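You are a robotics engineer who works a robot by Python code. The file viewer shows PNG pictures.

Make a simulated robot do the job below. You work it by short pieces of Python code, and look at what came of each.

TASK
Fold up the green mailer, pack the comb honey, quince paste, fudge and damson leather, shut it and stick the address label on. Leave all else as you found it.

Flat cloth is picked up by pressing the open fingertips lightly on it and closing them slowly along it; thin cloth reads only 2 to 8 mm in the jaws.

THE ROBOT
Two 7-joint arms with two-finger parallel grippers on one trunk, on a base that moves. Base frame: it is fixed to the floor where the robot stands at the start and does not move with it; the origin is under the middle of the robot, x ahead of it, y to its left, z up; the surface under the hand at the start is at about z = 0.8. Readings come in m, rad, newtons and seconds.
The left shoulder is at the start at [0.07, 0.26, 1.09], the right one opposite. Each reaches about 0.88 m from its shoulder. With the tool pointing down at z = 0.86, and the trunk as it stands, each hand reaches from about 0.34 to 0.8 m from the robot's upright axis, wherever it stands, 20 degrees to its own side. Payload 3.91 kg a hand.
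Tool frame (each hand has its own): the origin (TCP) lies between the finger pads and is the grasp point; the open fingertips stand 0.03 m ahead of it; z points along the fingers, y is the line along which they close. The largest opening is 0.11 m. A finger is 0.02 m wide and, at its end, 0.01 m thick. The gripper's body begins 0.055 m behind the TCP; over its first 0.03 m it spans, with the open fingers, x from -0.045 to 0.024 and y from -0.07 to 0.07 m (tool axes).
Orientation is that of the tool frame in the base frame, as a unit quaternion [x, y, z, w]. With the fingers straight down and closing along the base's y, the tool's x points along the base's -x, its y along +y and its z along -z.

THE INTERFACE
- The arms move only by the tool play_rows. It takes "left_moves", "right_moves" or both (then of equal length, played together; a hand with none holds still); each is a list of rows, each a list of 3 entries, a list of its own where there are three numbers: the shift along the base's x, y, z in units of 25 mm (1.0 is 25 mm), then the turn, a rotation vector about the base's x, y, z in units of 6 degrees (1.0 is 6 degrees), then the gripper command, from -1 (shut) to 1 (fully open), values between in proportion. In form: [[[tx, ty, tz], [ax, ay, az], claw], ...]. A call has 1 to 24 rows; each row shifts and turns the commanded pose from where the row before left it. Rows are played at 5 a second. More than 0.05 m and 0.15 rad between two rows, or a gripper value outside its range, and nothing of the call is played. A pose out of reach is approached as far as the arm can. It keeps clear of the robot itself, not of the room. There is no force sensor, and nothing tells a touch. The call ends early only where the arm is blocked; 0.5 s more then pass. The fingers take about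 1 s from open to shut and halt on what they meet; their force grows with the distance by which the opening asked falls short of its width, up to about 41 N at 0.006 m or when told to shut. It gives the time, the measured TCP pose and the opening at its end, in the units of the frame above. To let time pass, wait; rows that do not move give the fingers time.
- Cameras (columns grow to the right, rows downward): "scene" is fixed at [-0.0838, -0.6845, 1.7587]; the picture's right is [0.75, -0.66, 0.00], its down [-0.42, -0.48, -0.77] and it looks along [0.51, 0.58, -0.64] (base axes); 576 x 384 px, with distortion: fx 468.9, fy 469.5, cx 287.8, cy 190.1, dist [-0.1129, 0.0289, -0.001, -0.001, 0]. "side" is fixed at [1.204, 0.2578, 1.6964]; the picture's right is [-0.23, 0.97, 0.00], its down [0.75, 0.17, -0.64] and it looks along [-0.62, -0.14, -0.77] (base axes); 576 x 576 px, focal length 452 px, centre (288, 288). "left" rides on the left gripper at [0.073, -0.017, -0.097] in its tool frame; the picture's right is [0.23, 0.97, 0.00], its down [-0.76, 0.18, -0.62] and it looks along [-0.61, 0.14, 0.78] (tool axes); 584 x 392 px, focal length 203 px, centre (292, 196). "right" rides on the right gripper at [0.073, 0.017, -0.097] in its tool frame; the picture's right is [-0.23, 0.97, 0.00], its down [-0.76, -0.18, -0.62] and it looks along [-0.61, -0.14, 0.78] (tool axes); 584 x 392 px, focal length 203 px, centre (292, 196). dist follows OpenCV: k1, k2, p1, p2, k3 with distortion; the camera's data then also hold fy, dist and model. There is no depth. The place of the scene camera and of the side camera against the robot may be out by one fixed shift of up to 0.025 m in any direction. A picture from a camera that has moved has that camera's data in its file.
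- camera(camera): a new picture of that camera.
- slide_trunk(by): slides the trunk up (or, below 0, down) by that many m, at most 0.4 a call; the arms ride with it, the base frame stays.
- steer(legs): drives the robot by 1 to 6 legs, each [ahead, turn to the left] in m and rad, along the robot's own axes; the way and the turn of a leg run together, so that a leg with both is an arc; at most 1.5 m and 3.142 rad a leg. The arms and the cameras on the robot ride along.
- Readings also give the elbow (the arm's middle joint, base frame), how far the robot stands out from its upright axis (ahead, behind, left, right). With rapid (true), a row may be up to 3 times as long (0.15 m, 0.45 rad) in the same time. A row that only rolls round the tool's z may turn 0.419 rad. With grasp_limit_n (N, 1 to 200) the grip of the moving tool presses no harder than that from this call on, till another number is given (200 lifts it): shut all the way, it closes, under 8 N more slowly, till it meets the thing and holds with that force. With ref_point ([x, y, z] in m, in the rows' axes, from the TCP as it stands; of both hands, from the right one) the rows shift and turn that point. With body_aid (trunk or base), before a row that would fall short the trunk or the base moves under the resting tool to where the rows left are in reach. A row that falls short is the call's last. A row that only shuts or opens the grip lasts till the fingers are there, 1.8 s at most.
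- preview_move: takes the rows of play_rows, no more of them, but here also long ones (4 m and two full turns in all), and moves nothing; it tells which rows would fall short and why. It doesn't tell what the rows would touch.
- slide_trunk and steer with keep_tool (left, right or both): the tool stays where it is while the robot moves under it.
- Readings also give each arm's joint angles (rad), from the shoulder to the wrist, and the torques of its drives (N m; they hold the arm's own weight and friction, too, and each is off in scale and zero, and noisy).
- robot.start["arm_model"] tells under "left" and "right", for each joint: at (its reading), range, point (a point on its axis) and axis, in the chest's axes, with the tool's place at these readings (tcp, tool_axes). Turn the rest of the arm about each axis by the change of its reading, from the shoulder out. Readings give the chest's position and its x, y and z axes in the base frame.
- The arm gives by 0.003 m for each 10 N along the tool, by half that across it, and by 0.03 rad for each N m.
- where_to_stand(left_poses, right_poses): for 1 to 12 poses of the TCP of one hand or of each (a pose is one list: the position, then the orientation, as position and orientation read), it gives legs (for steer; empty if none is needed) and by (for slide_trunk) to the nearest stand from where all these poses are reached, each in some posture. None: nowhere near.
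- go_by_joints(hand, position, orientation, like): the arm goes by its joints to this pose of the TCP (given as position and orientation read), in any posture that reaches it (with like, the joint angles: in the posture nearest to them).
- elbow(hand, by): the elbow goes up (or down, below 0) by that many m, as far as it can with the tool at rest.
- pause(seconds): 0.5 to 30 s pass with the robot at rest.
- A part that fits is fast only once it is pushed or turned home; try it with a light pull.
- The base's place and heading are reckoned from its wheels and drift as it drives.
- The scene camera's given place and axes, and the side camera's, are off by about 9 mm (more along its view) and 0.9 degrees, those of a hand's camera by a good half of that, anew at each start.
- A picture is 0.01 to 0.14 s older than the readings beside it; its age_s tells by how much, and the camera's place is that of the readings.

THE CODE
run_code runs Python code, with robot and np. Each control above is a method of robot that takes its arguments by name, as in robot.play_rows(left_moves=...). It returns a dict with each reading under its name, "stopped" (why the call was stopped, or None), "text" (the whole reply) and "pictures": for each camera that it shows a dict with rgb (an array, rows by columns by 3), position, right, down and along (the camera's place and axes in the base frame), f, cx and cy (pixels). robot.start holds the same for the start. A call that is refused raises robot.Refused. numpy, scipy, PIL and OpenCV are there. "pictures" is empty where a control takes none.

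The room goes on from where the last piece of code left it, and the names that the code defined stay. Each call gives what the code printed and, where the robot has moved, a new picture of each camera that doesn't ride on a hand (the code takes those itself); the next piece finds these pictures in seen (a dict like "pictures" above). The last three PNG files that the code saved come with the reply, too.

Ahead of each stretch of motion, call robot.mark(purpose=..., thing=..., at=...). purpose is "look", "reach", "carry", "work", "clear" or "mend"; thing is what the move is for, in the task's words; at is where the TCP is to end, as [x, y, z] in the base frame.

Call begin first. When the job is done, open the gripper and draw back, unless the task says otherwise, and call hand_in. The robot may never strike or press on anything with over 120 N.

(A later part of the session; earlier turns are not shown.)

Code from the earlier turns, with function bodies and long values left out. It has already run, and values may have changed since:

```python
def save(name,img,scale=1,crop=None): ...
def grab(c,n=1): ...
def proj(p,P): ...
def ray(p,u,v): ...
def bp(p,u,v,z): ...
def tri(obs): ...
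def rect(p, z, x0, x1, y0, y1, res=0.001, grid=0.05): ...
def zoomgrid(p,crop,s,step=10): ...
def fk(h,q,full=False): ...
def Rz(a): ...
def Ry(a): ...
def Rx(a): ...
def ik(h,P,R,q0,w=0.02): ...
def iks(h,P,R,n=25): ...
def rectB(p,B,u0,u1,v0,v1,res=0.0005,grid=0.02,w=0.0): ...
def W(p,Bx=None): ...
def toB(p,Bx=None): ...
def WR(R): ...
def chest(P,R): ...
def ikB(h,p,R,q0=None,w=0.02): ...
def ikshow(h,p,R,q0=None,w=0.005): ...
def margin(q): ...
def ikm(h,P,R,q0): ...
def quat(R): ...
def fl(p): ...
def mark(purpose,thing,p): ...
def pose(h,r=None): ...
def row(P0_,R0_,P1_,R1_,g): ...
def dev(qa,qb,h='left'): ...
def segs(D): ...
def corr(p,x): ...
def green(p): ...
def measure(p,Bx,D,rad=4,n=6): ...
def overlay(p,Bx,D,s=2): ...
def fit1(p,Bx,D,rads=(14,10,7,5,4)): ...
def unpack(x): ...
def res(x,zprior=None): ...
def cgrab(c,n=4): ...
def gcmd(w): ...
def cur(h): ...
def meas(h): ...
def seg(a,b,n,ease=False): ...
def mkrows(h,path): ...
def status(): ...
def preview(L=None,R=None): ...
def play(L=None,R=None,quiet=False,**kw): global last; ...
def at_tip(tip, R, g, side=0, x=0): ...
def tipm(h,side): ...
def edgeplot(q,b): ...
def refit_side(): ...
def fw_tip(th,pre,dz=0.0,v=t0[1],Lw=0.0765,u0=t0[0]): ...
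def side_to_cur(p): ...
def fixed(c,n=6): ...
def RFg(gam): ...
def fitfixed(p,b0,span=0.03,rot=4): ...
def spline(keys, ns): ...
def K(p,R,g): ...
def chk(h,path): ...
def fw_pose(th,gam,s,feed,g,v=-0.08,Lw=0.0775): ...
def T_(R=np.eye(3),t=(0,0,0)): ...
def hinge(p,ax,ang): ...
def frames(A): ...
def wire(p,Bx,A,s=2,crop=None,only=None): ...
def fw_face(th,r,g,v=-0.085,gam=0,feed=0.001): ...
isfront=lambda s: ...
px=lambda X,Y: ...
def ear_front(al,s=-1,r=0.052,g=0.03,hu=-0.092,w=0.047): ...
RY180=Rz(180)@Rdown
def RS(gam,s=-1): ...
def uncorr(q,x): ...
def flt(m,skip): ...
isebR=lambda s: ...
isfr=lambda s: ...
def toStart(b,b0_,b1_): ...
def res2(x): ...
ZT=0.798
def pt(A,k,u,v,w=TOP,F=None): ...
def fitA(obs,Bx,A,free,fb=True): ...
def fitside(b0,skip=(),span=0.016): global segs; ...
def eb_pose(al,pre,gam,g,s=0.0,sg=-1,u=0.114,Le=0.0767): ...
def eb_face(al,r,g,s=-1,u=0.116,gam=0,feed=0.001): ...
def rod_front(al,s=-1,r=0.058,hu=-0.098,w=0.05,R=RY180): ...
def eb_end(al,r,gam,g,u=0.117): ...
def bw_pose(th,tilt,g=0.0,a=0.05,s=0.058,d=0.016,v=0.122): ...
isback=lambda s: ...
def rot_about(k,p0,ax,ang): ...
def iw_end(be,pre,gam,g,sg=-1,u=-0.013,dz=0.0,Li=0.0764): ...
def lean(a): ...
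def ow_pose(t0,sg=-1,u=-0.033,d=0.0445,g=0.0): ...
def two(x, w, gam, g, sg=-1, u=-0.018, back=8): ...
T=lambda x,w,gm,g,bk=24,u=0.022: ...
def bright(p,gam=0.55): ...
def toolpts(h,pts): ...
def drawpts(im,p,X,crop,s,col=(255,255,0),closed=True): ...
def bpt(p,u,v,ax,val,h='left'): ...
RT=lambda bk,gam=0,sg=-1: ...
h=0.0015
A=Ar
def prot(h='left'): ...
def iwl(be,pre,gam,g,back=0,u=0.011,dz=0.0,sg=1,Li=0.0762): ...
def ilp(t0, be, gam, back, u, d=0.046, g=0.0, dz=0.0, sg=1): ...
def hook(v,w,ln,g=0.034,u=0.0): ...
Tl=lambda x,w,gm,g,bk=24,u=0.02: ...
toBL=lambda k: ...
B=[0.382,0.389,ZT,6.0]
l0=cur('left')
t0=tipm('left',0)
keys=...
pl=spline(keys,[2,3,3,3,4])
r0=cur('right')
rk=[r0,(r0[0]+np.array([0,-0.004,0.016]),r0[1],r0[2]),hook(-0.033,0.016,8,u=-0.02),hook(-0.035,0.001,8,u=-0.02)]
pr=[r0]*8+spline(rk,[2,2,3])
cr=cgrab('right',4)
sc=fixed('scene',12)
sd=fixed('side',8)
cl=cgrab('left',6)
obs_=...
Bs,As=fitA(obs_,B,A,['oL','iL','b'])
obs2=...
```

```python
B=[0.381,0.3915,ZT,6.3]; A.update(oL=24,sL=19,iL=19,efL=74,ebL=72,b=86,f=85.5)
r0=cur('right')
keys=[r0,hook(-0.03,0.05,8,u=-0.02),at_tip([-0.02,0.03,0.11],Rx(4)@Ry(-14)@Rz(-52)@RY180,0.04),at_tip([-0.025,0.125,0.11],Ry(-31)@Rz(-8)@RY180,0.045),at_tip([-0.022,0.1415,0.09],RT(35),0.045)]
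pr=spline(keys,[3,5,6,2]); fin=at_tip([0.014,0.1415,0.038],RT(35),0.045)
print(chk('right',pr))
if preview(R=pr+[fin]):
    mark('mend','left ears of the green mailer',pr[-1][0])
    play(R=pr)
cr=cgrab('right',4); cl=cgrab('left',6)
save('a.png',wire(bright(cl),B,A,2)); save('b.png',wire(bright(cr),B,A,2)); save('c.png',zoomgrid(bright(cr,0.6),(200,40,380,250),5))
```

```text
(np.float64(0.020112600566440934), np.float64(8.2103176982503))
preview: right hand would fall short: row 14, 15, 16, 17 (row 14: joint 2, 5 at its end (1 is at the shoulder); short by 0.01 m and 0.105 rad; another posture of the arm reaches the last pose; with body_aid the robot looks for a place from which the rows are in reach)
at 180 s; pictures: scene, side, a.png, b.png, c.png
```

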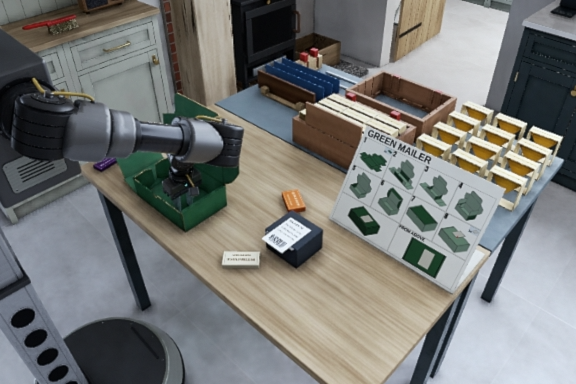

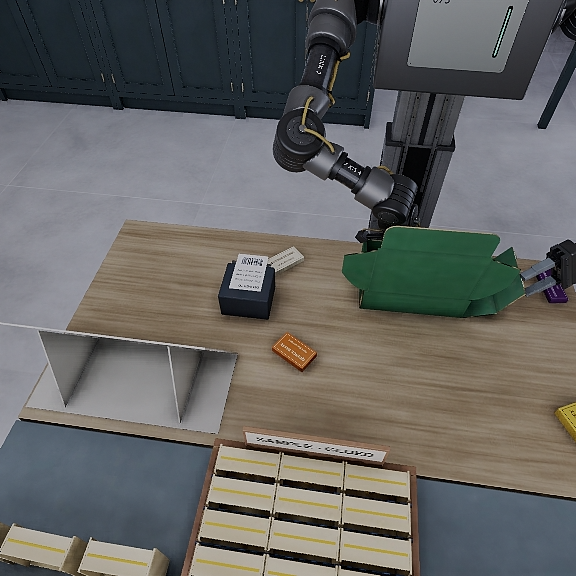

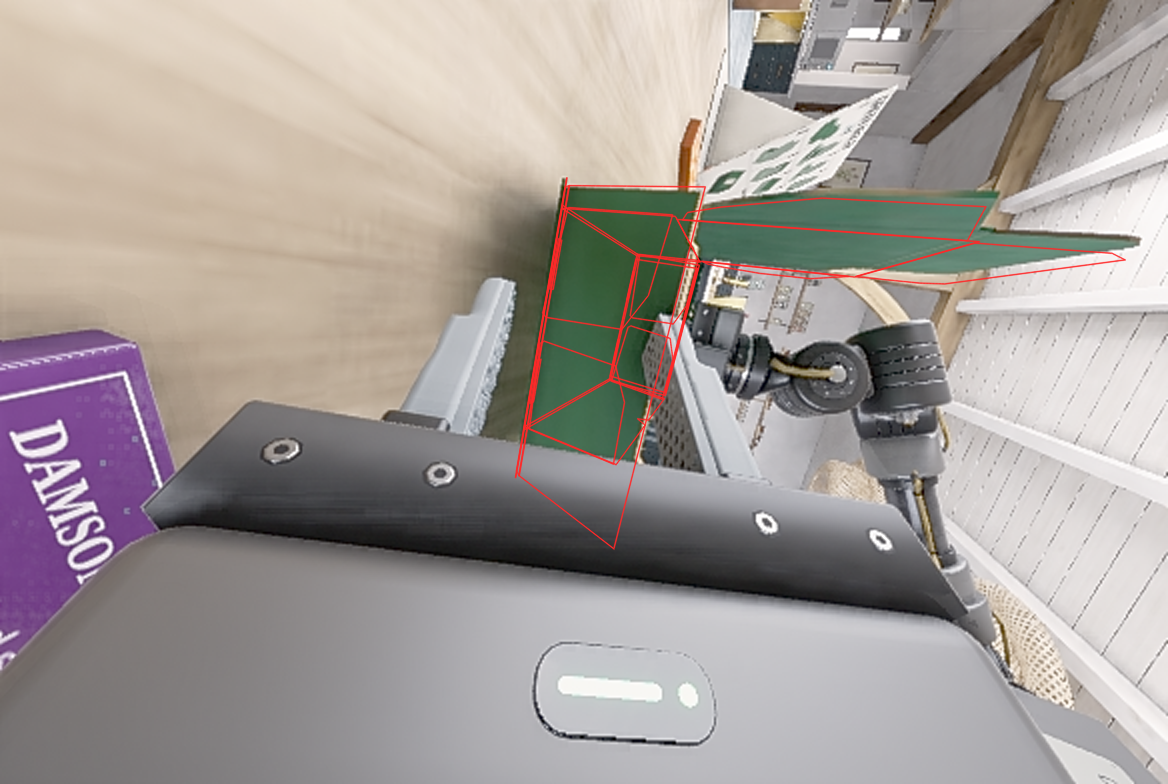

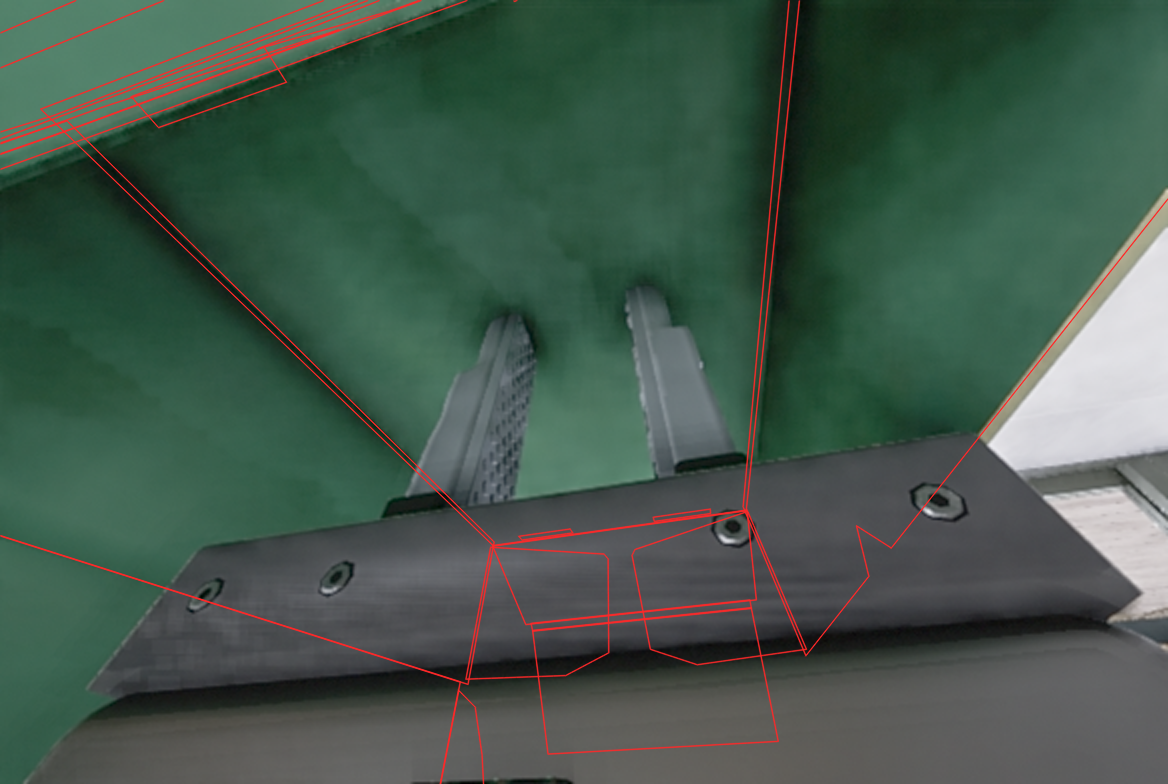

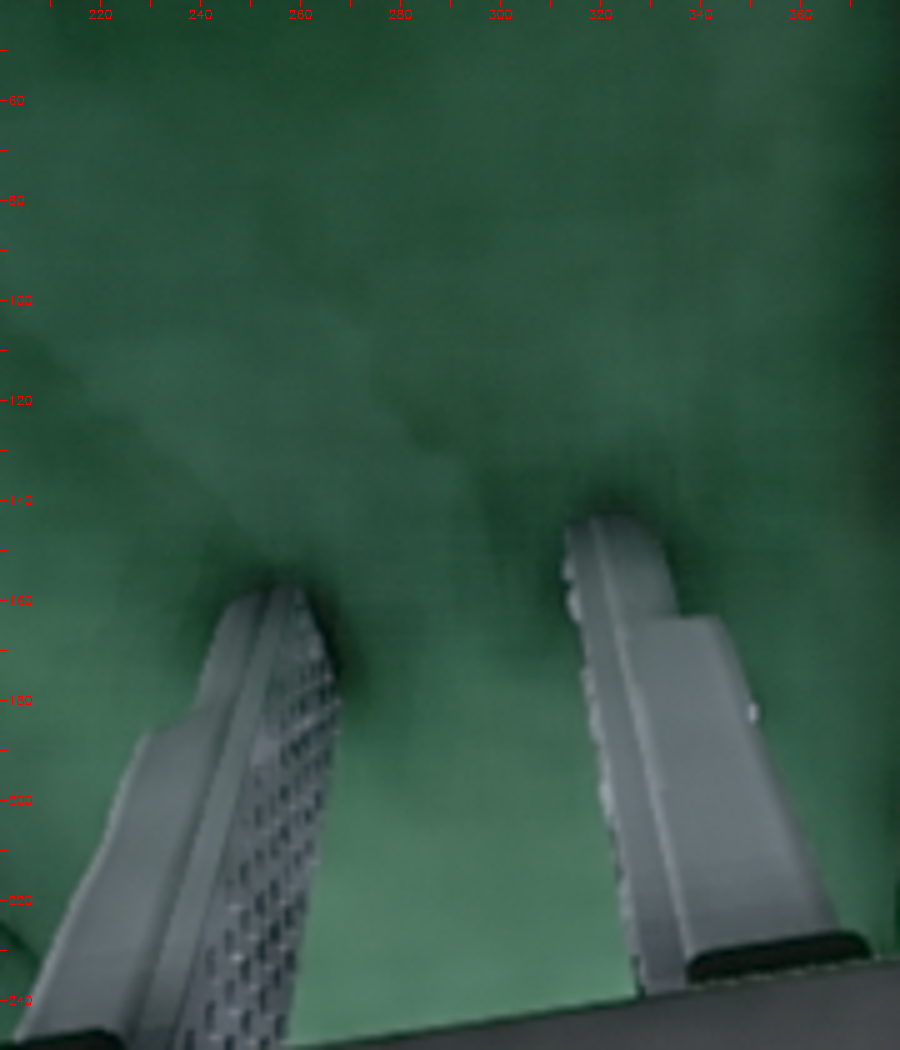

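```python
def trypath(th,ut,wt,gam=0):
    R=RT(th,gam); ax=-R[:,2]; tip=np.array([ut,0.139,wt]); hov=tip+ax*(0.088-wt)/ax[2]
    keys=[cur('right'),hook(-0.03,0.05,8,u=-0.02),at_tip([-0.015,0.03,0.105],Rx(8)@Ry(-8)@Rz(-52)@RY180,0.04),at_tip(hov+[0,-0.015,0.012],Rx(4)@Ry(-th+3)@Rz(-8)@RY180,0.04),at_tip(hov,R,0.04)]
    return spline(keys,[3,5,6,2]),seg(keys[-1],at_tip(tip,R,0.04),3)
for th in (28,24,20,15):
    a,b=trypath(th,0.009,0.027); print(th); preview(R=a+b)
print([ (j['range']) for j in robot.start['arm_model']['right']['joints']] if 'joints' in robot.start['arm_model']['right'] else robot.start['arm_model']['right'])
```

```text
28
preview: right hand would fall short: row 16 (row 16: joint 2, 5 at its end (1 is at the shoulder); short by 0.003 m and 0.035 rad; another posture of the arm reaches the last pose; with body_aid the robot looks for a place from which the rows are in reach)
24
preview: every row is in reach
20
preview: every row is in reach
15
preview: every row is in reach
{'at': [2.48395, 0.01518, -2.02301, 1.6832, -1.01665, 0.85975, -3.00999], 'range': [[-1.15192, 2.96706], [-0.40143, 2.56563], [-2.56563, 2.56563], [0.03491, 2.51327], [-1.46608, 1.46608], [-2.00713, 2.00713], [-3.00197, 3.00197]], 'point': [[0.0698, -0.188, 0.0001], [0.0698, -0.2603, 0.0], [0.1392, -0.2621, 0.0899], [0.312, -0.2382, 0.2916], [0.3979, -0.0278, 0.2354], [0.4561, -0.02, 0.1848], [0.4561, -0.02, 0.1298]], 'axis': [[0.0, -1.0, -0.0002], [0.7915, 0.0001, -0.6111], [0.6111, -0.0153, 0.7914], [-0.7079, 0.4369, 0.555], [0.6469, 0.0856, 0.7577], [-0.1314, 0.9913, 0.0002], [0.0001, 0.0002, -1.0]], 'slides': [False, False, False, False, False, False, False], 'tcp': [0.4562, -0.02, -0.0052], 'tool_axes': [[-1.0, -0.0001, -0.0001], [-0.0001, 1.0, 0.0002], [0.0001, 0.0002, -1.0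]]}
at 180 s; pictures: scene, side
```

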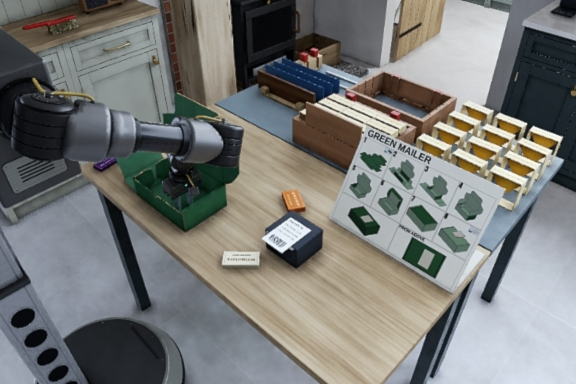

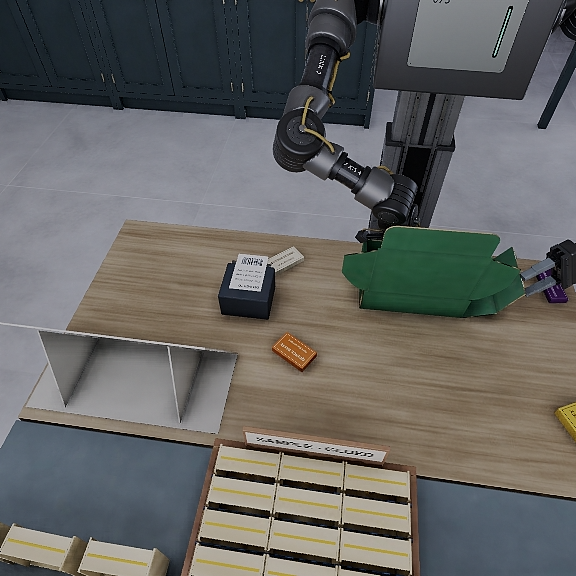

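```python
a,b=trypath(23,0.009,0.027); print(chk('right',a))
if preview(R=a+b):
    mark('mend','left ears of the green mailer',a[-1][0])
    play(R=a)
cr=cgrab('right',4); cl=cgrab('left',6)
save('a.png',wire(bright(cl),B,A,2)); save('b.png',wire(bright(cr),B,A,2)); save('c.png',zoomgrid(bright(cr,0.6),(180,20,380,250),5))
```

```text
(np.float64(0.01877188737335317), np.float64(7.769864573816008))
preview: every row is in reach
left pos [  6.  277.2  84.6] err [-3.2 -1.1 -2.4] rot err [ 0.11 -0.59 -1.09] g 49.9/50.0 [ 0.78  1.04 -1.82  1.68  0.27  0.33 -0.9 ]
right pos [-29.4 138.8 116. ] err [ 0.  -0.2 -1.5] rot err [-0.47  0.38 -0.43] g 39.5/40.0 [ 1.3  -0.41 -1.97  1.42 -1.37 -0.58  0.28]
at 184 s; pictures: scene, side, a.png, b.png, c.png
```

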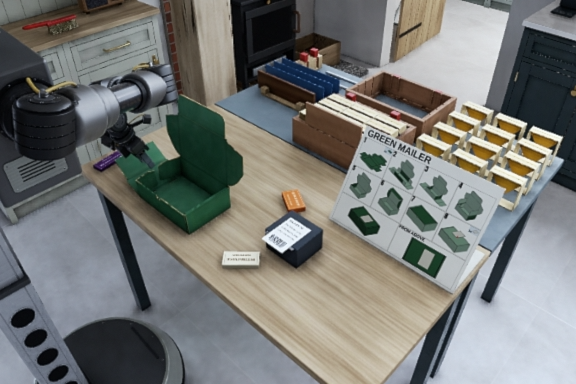

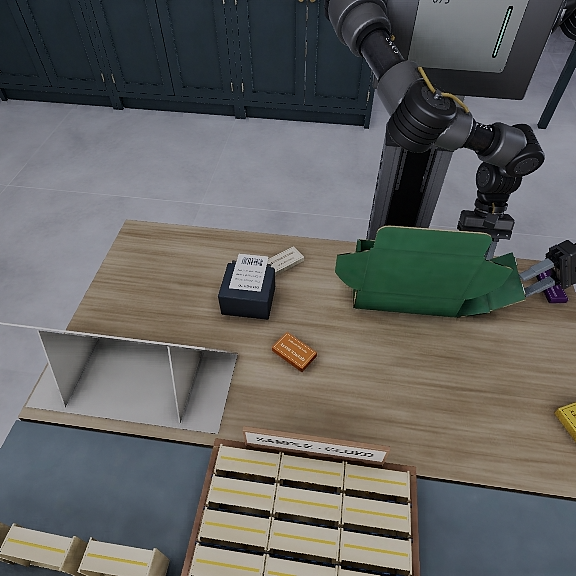

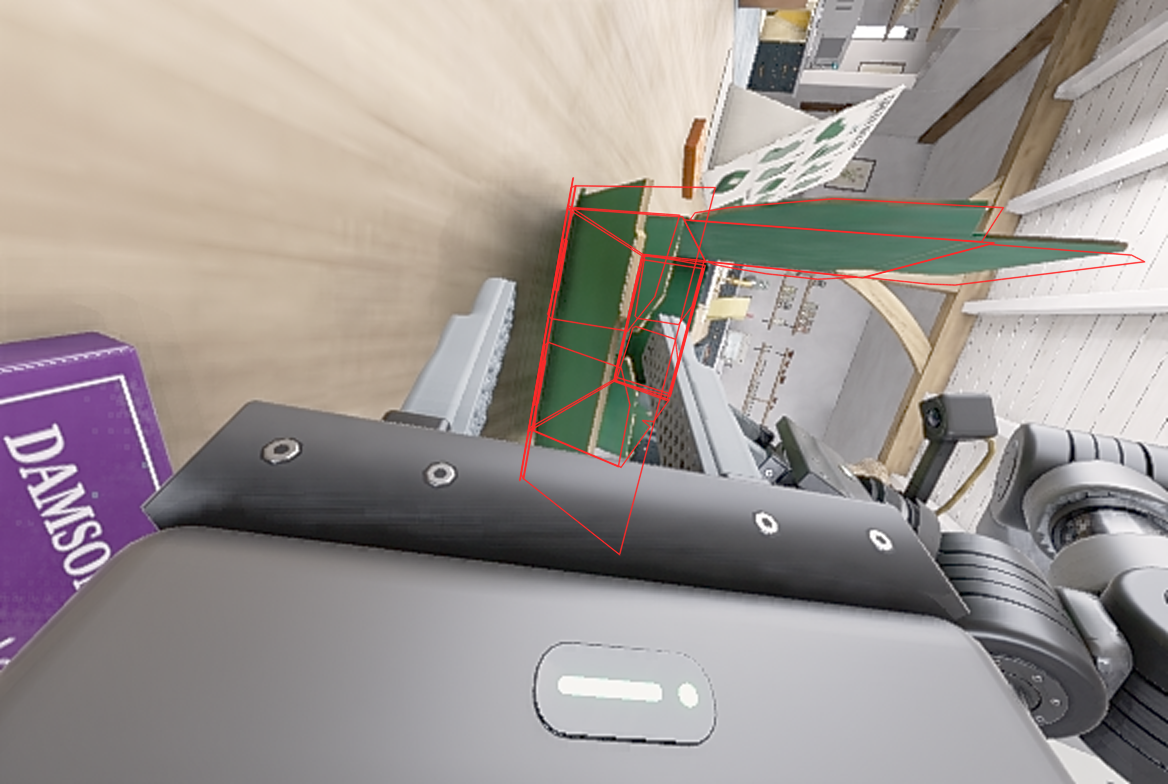

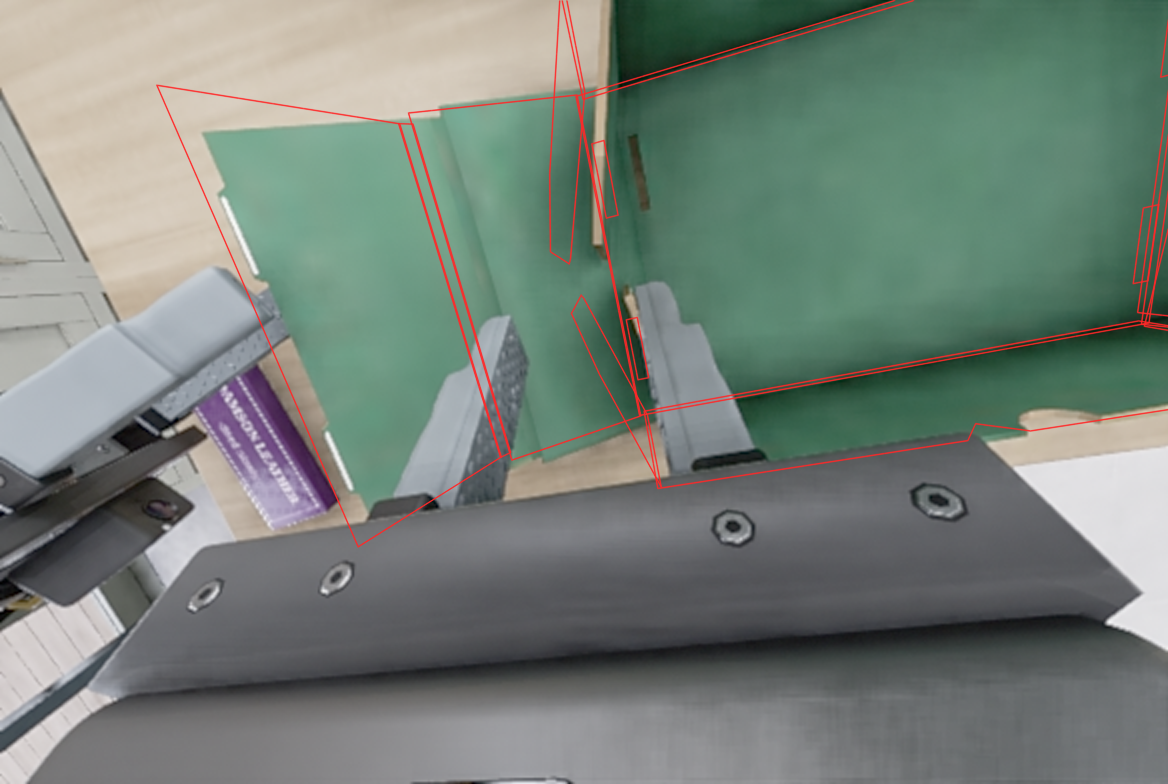

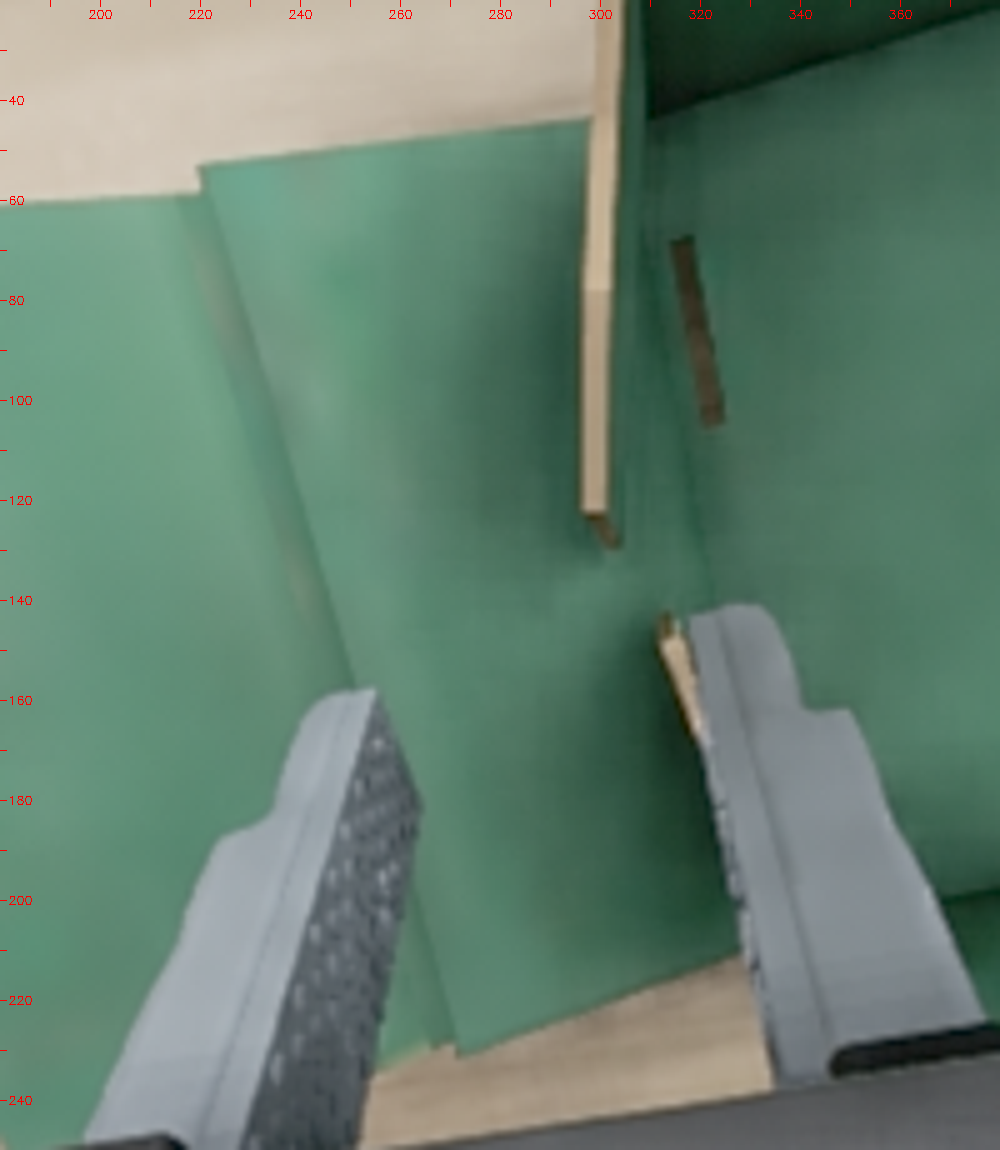

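```python
obr=[(cr,'base',60,120,316.5,67.5,0.002),(cr,'base',26,120,322.5,105,0.002),(cr,'ebL',151.6,175,299.5,78,h),(cr,'ebL',140,198.6,298.5,122.5,h),(cr,'ebL',88,198.6,303,129.5,h),(cr,'oL',81.5,201.5,219.5,53,0.003),(cr,'oL',-81.5,201.5,271.5,231.5,0.003),(cr,'iL',75,283.4,102,66,0.003),(cr,'efL',-140,198.6,314,148,h),(cr,'base',-79.5,-116,572,162,0.003),(cl,'iL',75,283.4,324.5,90,0.0015)]
A['sL']=8
Br,Ar=fitA(obr,[B[0]+0.002,B[1]-0.013,ZT,B[3]],A,['b','ebL','f','efL','oL','iL'])
B=Br; A=Ar
for k,q in (('ebL',(140,198.6)),('ebL',(88,198.6)),('efL',(-140,198.6)),('efL',(-88,198.6)),('iL',(0,283.4)),('oL',(0,201.5))): print(k,q,np.round(pt(A,k,*q,h)*1e3,1))
print('left upper',np.round(tipm('left',1),4),'lower',np.round(tipm('left',-1),4))
save('b.png',wire(bright(cr),B,A,2))
```

```text
[0.3789 0.3768 0.798  5.9307] {'b': 83.4, 'ebL': 75.9, 'f': 88.0, 'efL': 81.3, 'oL': 25.8, 'iL': 2.4} [-2.8  3.3 -2.5  3.1 -0.3  1.   0.3 -1.7 -0.1  1.3  2.1  0.2 -1.7 -0.8 -1.7 -1.5  0.  -0.   7.9  1.4 -0.7 -2. ]
ebL (140, 198.6) [ 14.  140.7  68.6]
ebL (88, 198.6) [  8.  140.7  17. ]
efL (-140, 198.6) [ -7.4 133.5  63.1]
efL (-88, 198.6) [ -5.6 133.5  11.2]
iL (0, 283.4) [  0.  260.1  83.1]
oL (0, 201.5) [  0.  193.8  34.9]
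left upper [0.02   0.2544 0.0949] lower [0.0208 0.2756 0.0497]
at 184 s; pictures: b.png
```

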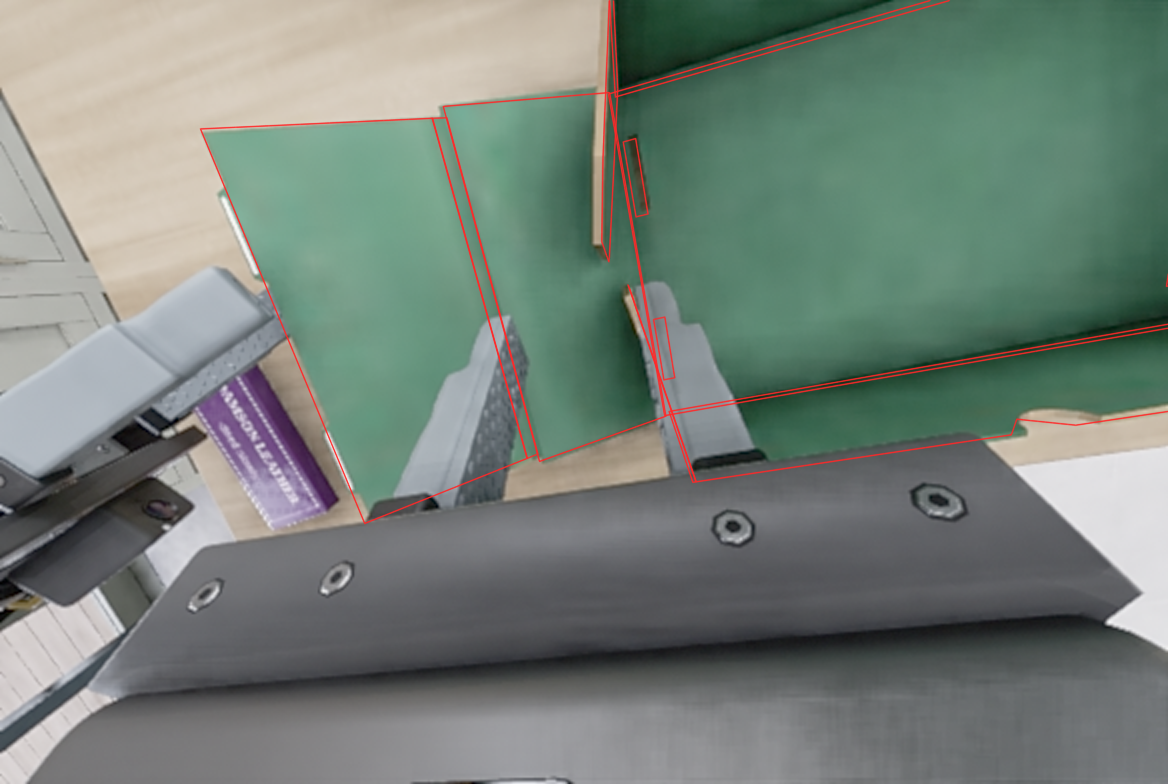

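```python
B=[0.3792,0.3765,ZT,6.0]
r0=cur('right'); R23=RT(23); ax=-R23[:,2]; tip=np.array([0.009,0.137,0.031])
rk=[r0,at_tip(tip+ax*0.045,R23,0.036),at_tip(tip,R23,0.036)]
pr=spline(rk,[2,3])+[at_tip([0.009,0.131,0.031],R23,0.016),at_tip([0.009,0.124,0.031],R23,0.0),at_tip([0.009,0.122,0.031],R23,0.0),at_tip([0.009,0.122,0.031],R23,0.0)]
l0=cur('left')
pl=spline([l0,Tl(0.174,0.052,65,0.045),Tl(0.168,0.046,65,0.02),Tl(0.15,0.046,65,0.02)],[2,3,2])
print(chk('right',pr),chk('left',pl))
if preview(L=pl,R=pr):
    mark('mend','left ears of the green mailer',pr[-1][0])
    play(L=pl,R=pr)
cr=cgrab('right',4); cl=cgrab('left',6)
A.update(ebL=90,efL=90,oL=35)
save('a.png',wire(bright(cl),B,A,2)); save('b.png',wire(bright(cr),B,A,2))
```

```text
(np.float64(0.017801934121859778), np.float64(0.15000000000000005)) (np.float64(0.015752221785299014), np.float64(3.2411237376743574e-15))
preview: every row is in reach
left pos [  4.8 297.4  65.8] err [-2.2  0.2 -1.6] rot err [ 0.09 -0.44 -1.06] g 20.0/20.0 [ 0.75  1.01 -1.84  1.61  0.31  0.37 -0.9 ]
right pos [ -3.7 122.   60.5] err [-0.2 -0.   0. ] rot err [-0.56  0.86 -0.74] g 2.2/0.0 [ 1.22 -0.32 -2.03  1.33 -1.2  -0.63  0.1 ]
at 186 s; pictures: scene, side, a.png, b.png
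```

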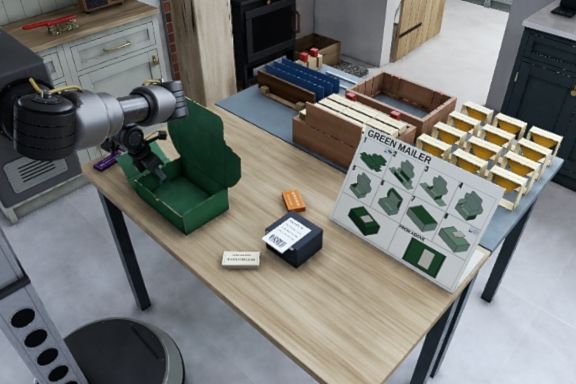

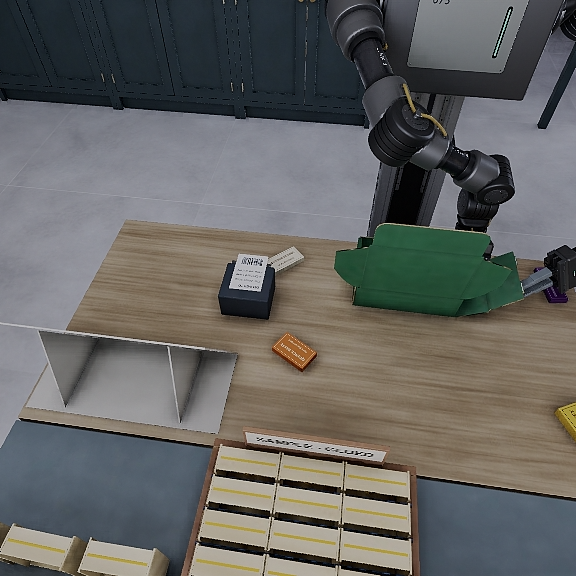

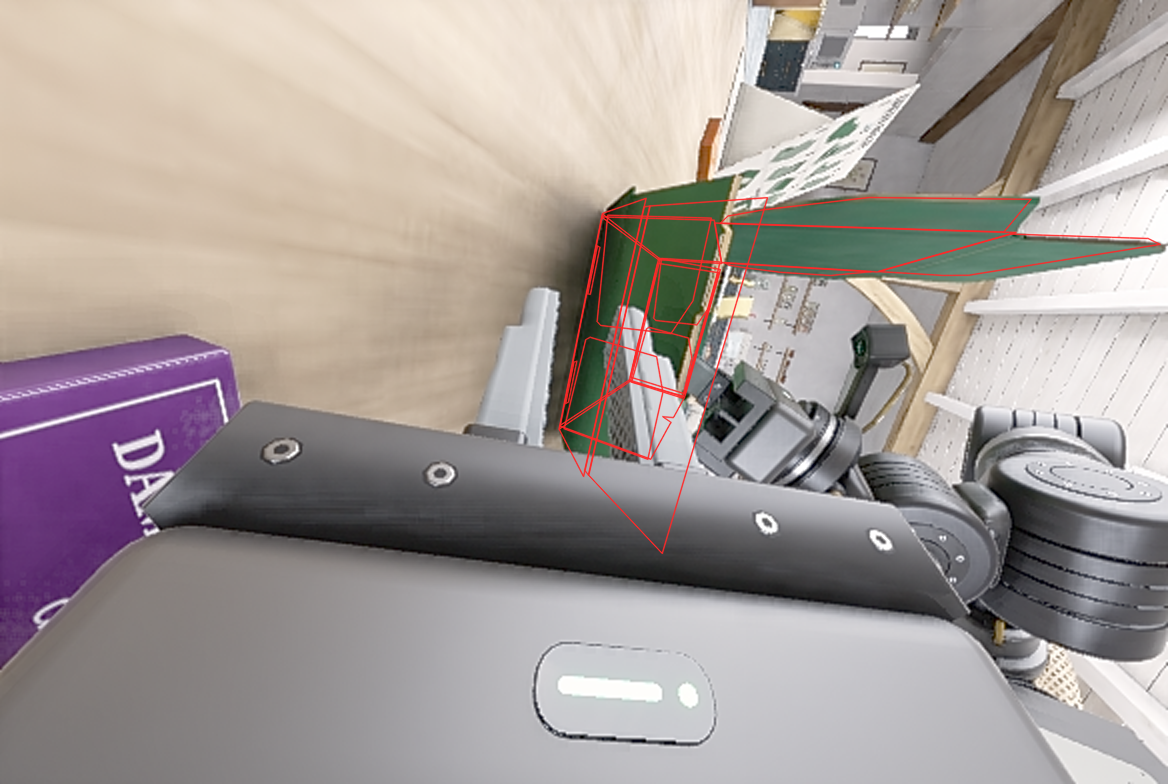

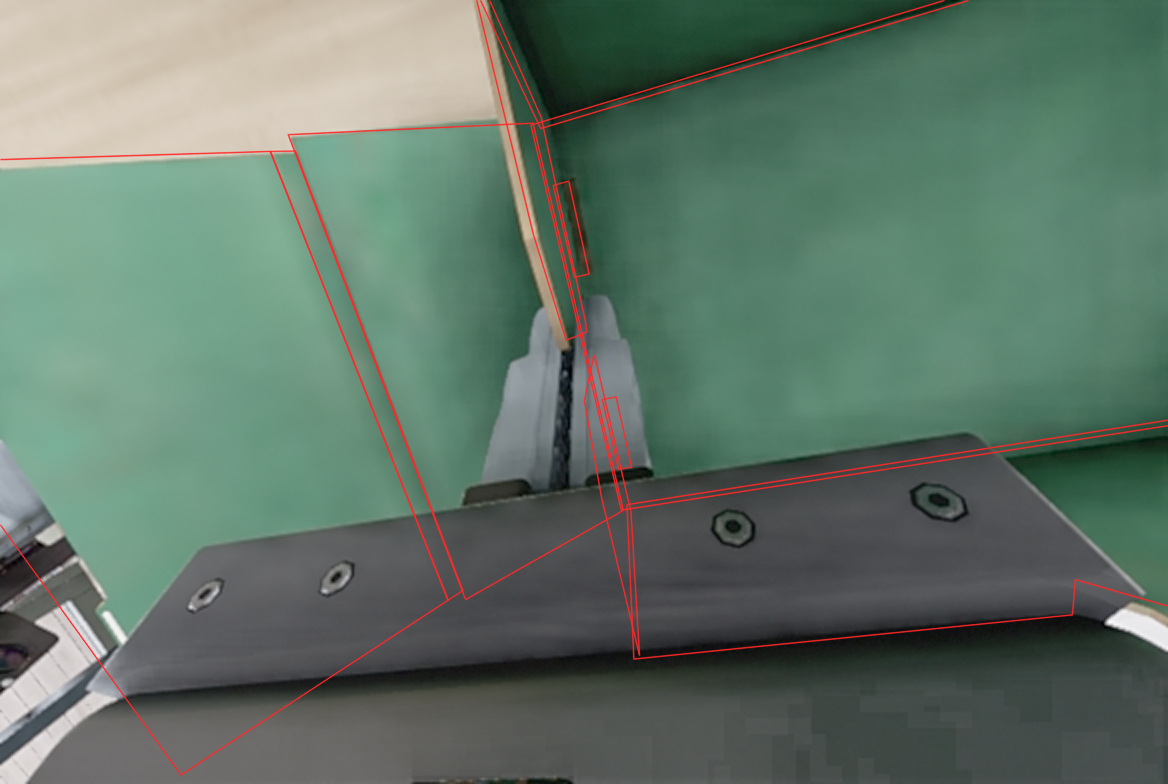

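```python
l0=cur('left')
pl=spline([l0,Tl(0.115,0.056,65,0.02),Tl(0.077,0.070,65,0.02)],[2,3])
r0=cur('right'); tip=np.array([0.009,0.120,0.031])
rk=[r0,at_tip(tip,R23,0.012),at_tip(tip+ax*0.06,R23,0.014),at_tip([-0.012,0.06,0.095],RT(21),0.02),at_tip([-0.003,-0.03,0.05],RT(20),0.025),at_tip([0.0,-0.045,0.012],RT(20),0.025),at_tip([0.0,-0.045,0.002],RT(20),0.025)]
pr=[r0]*5+spline(rk,[2,3,2,3,2,2])
print(chk('right',pr),chk('left',pl))
if preview(L=pl,R=pr):
    mark('work','left side wall of the green mailer',pl[-1][0])
    play(L=pl,R=pr)
cr=cgrab('right',4); cl=cgrab('left',6); sc=fixed('scene')
A.update(ebL=87,efL=87,oL=50,sL=7,iL=7)
save('a.png',wire(bright(cl),B,A,2)); save('b.png',wire(bright(cr),B,A,2)); save('c.png',wire(bright(sc,0.5),B,A,7,(90,100,250,245)))
```

```text
(np.float64(0.03865361052426978), np.float64(1.0000000000000022)) (np.float64(0.019322637280630574), np.float64(1.7489783500811649e-15))
preview: every row is in reach
left pos [  4.  223.6  89.5] err [-3.  -0.7 -1.9] rot err [ 0.11 -0.59 -1.09] g 20.0/20.0 [ 0.77  0.94 -1.81  1.76  0.26  0.15 -0.93]
right pos [-10.6 -45.9  36.1] err [ 0.4 -0.9  4. ] rot err [-0.88 -0.26 -0.45] g 23.9/25.0 [ 1.28  0.07 -2.2   1.74 -1.   -0.74  0.06]
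at 191 s; pictures: scene, side, a.png, b.png, c.png
```

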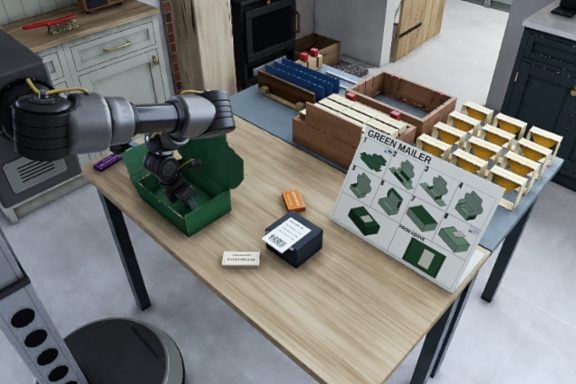

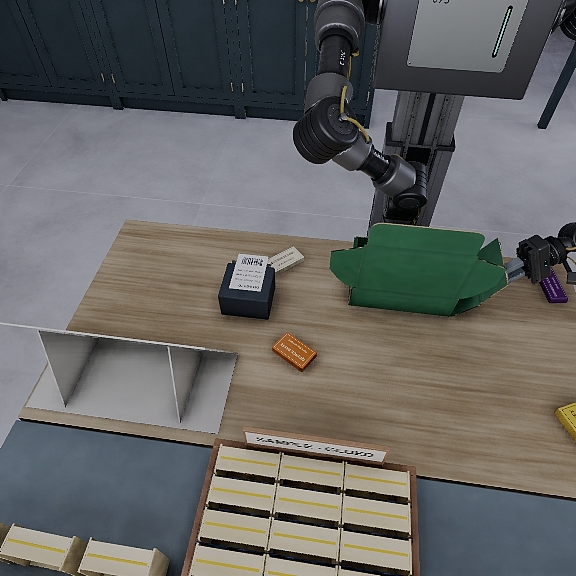

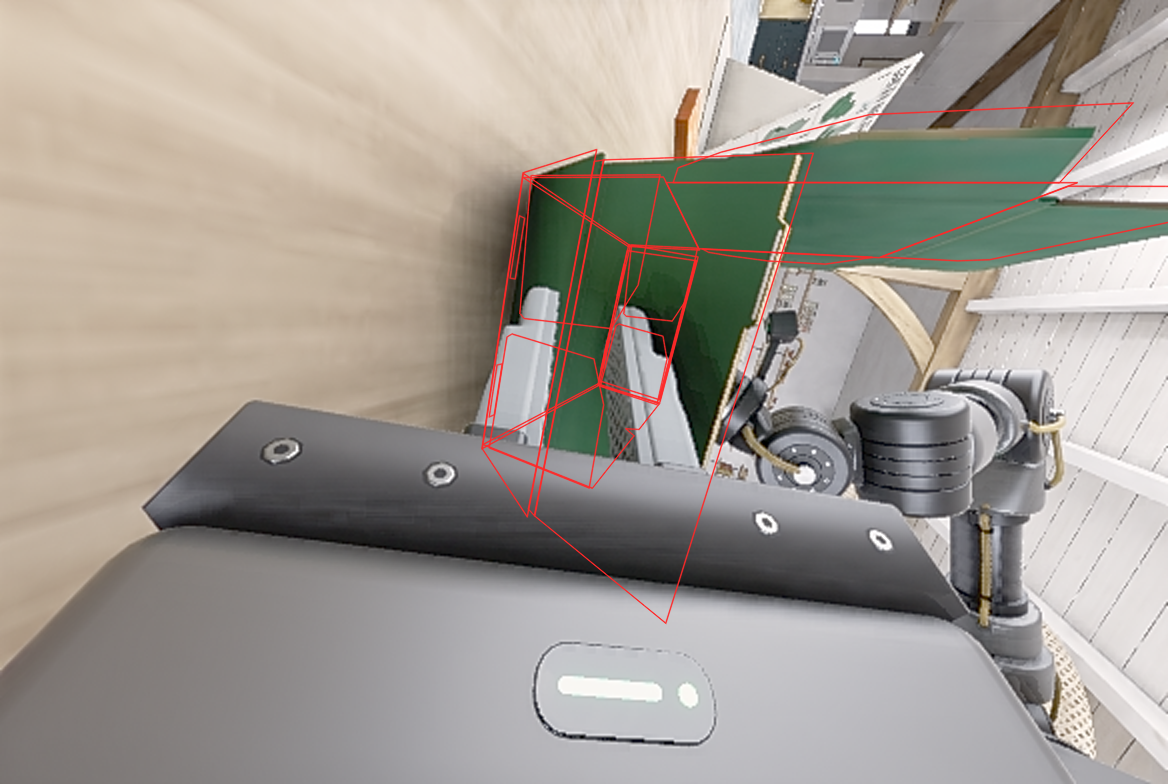

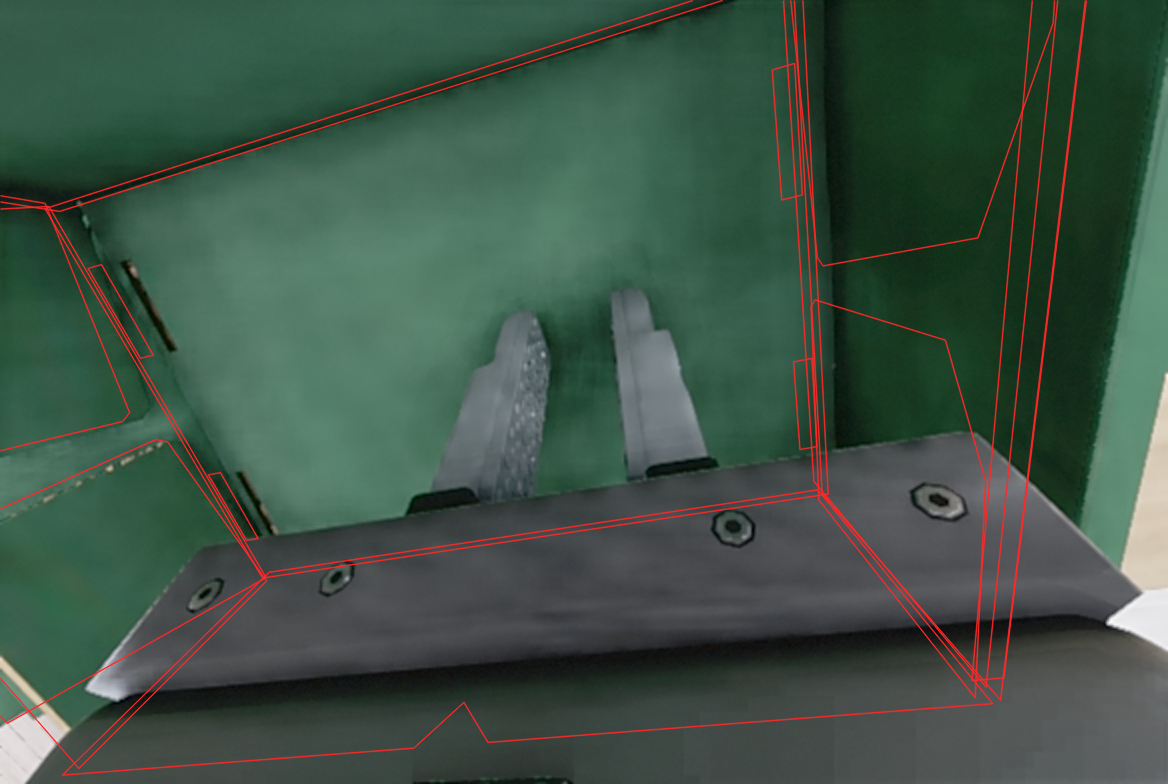

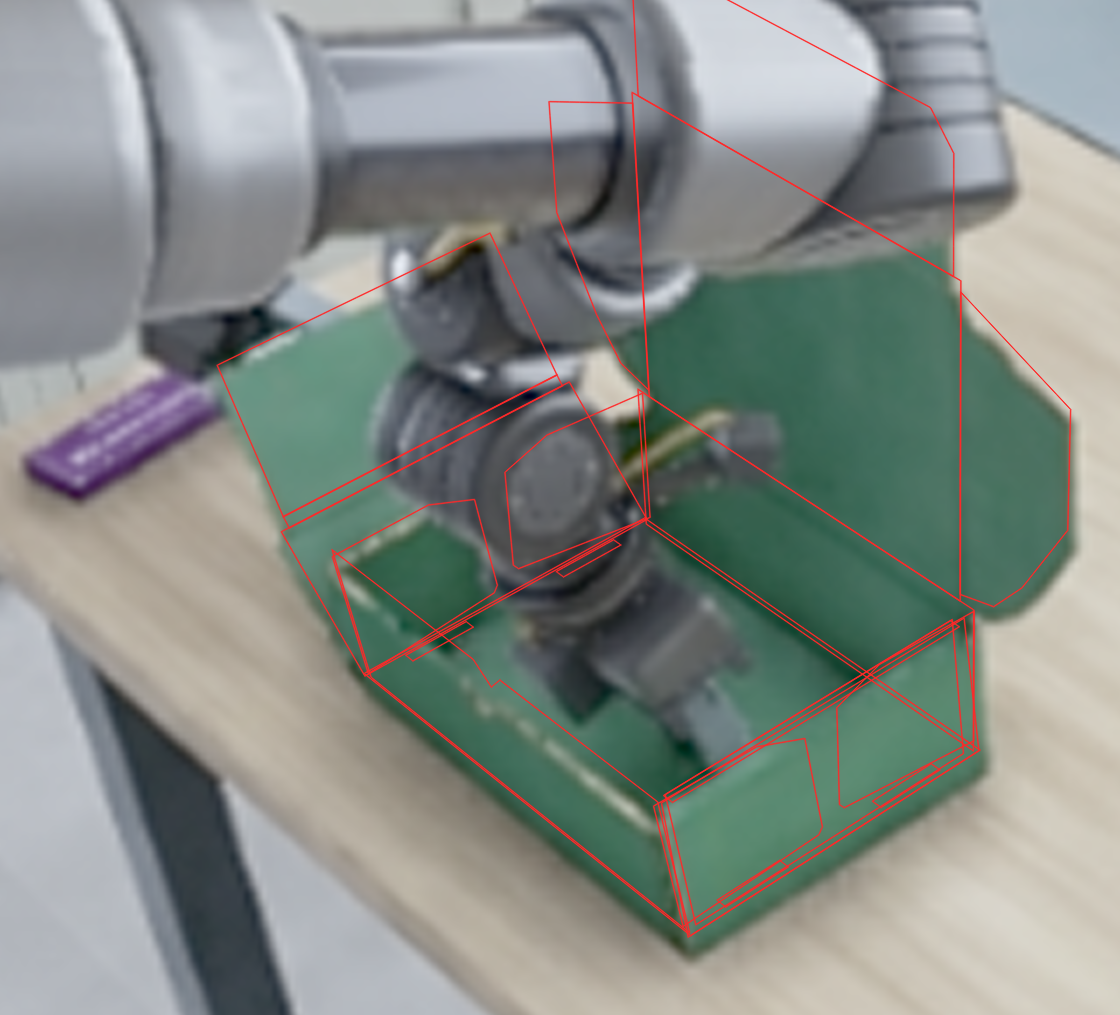

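```python
obr=[(cr,'base',60,120,63.5,130.5,0.002),(cr,'base',26,120,86.5,175,0.002),(cr,'base',-26,120,120.5,236.5,0.002),(cr,'base',-60,120,136.5,266.5,0.002),(cr,'base',30,-115.5,413,100,0.003),(cl,'oL',81.5,201.5,301,77,0.0015),(cl,'base',82,126,266,90,0.001)]
Br,Ar=fitA(obr[:4]+obr[5:],B,A,['oL'])
save('b.png',wire(bright(cr),Br,Ar,2)); save('a.png',wire(bright(cl),Br,Ar,2))
```

```text
[0.3771 0.3642 0.798  4.5601] {'oL': 48.6} [ 0.  -0.8  1.2  0.4 -1.6 -1.8 -0.1  1.3 -0.6  1.4 -0.4 -0.7]
at 191 s; pictures: b.png, a.png
```

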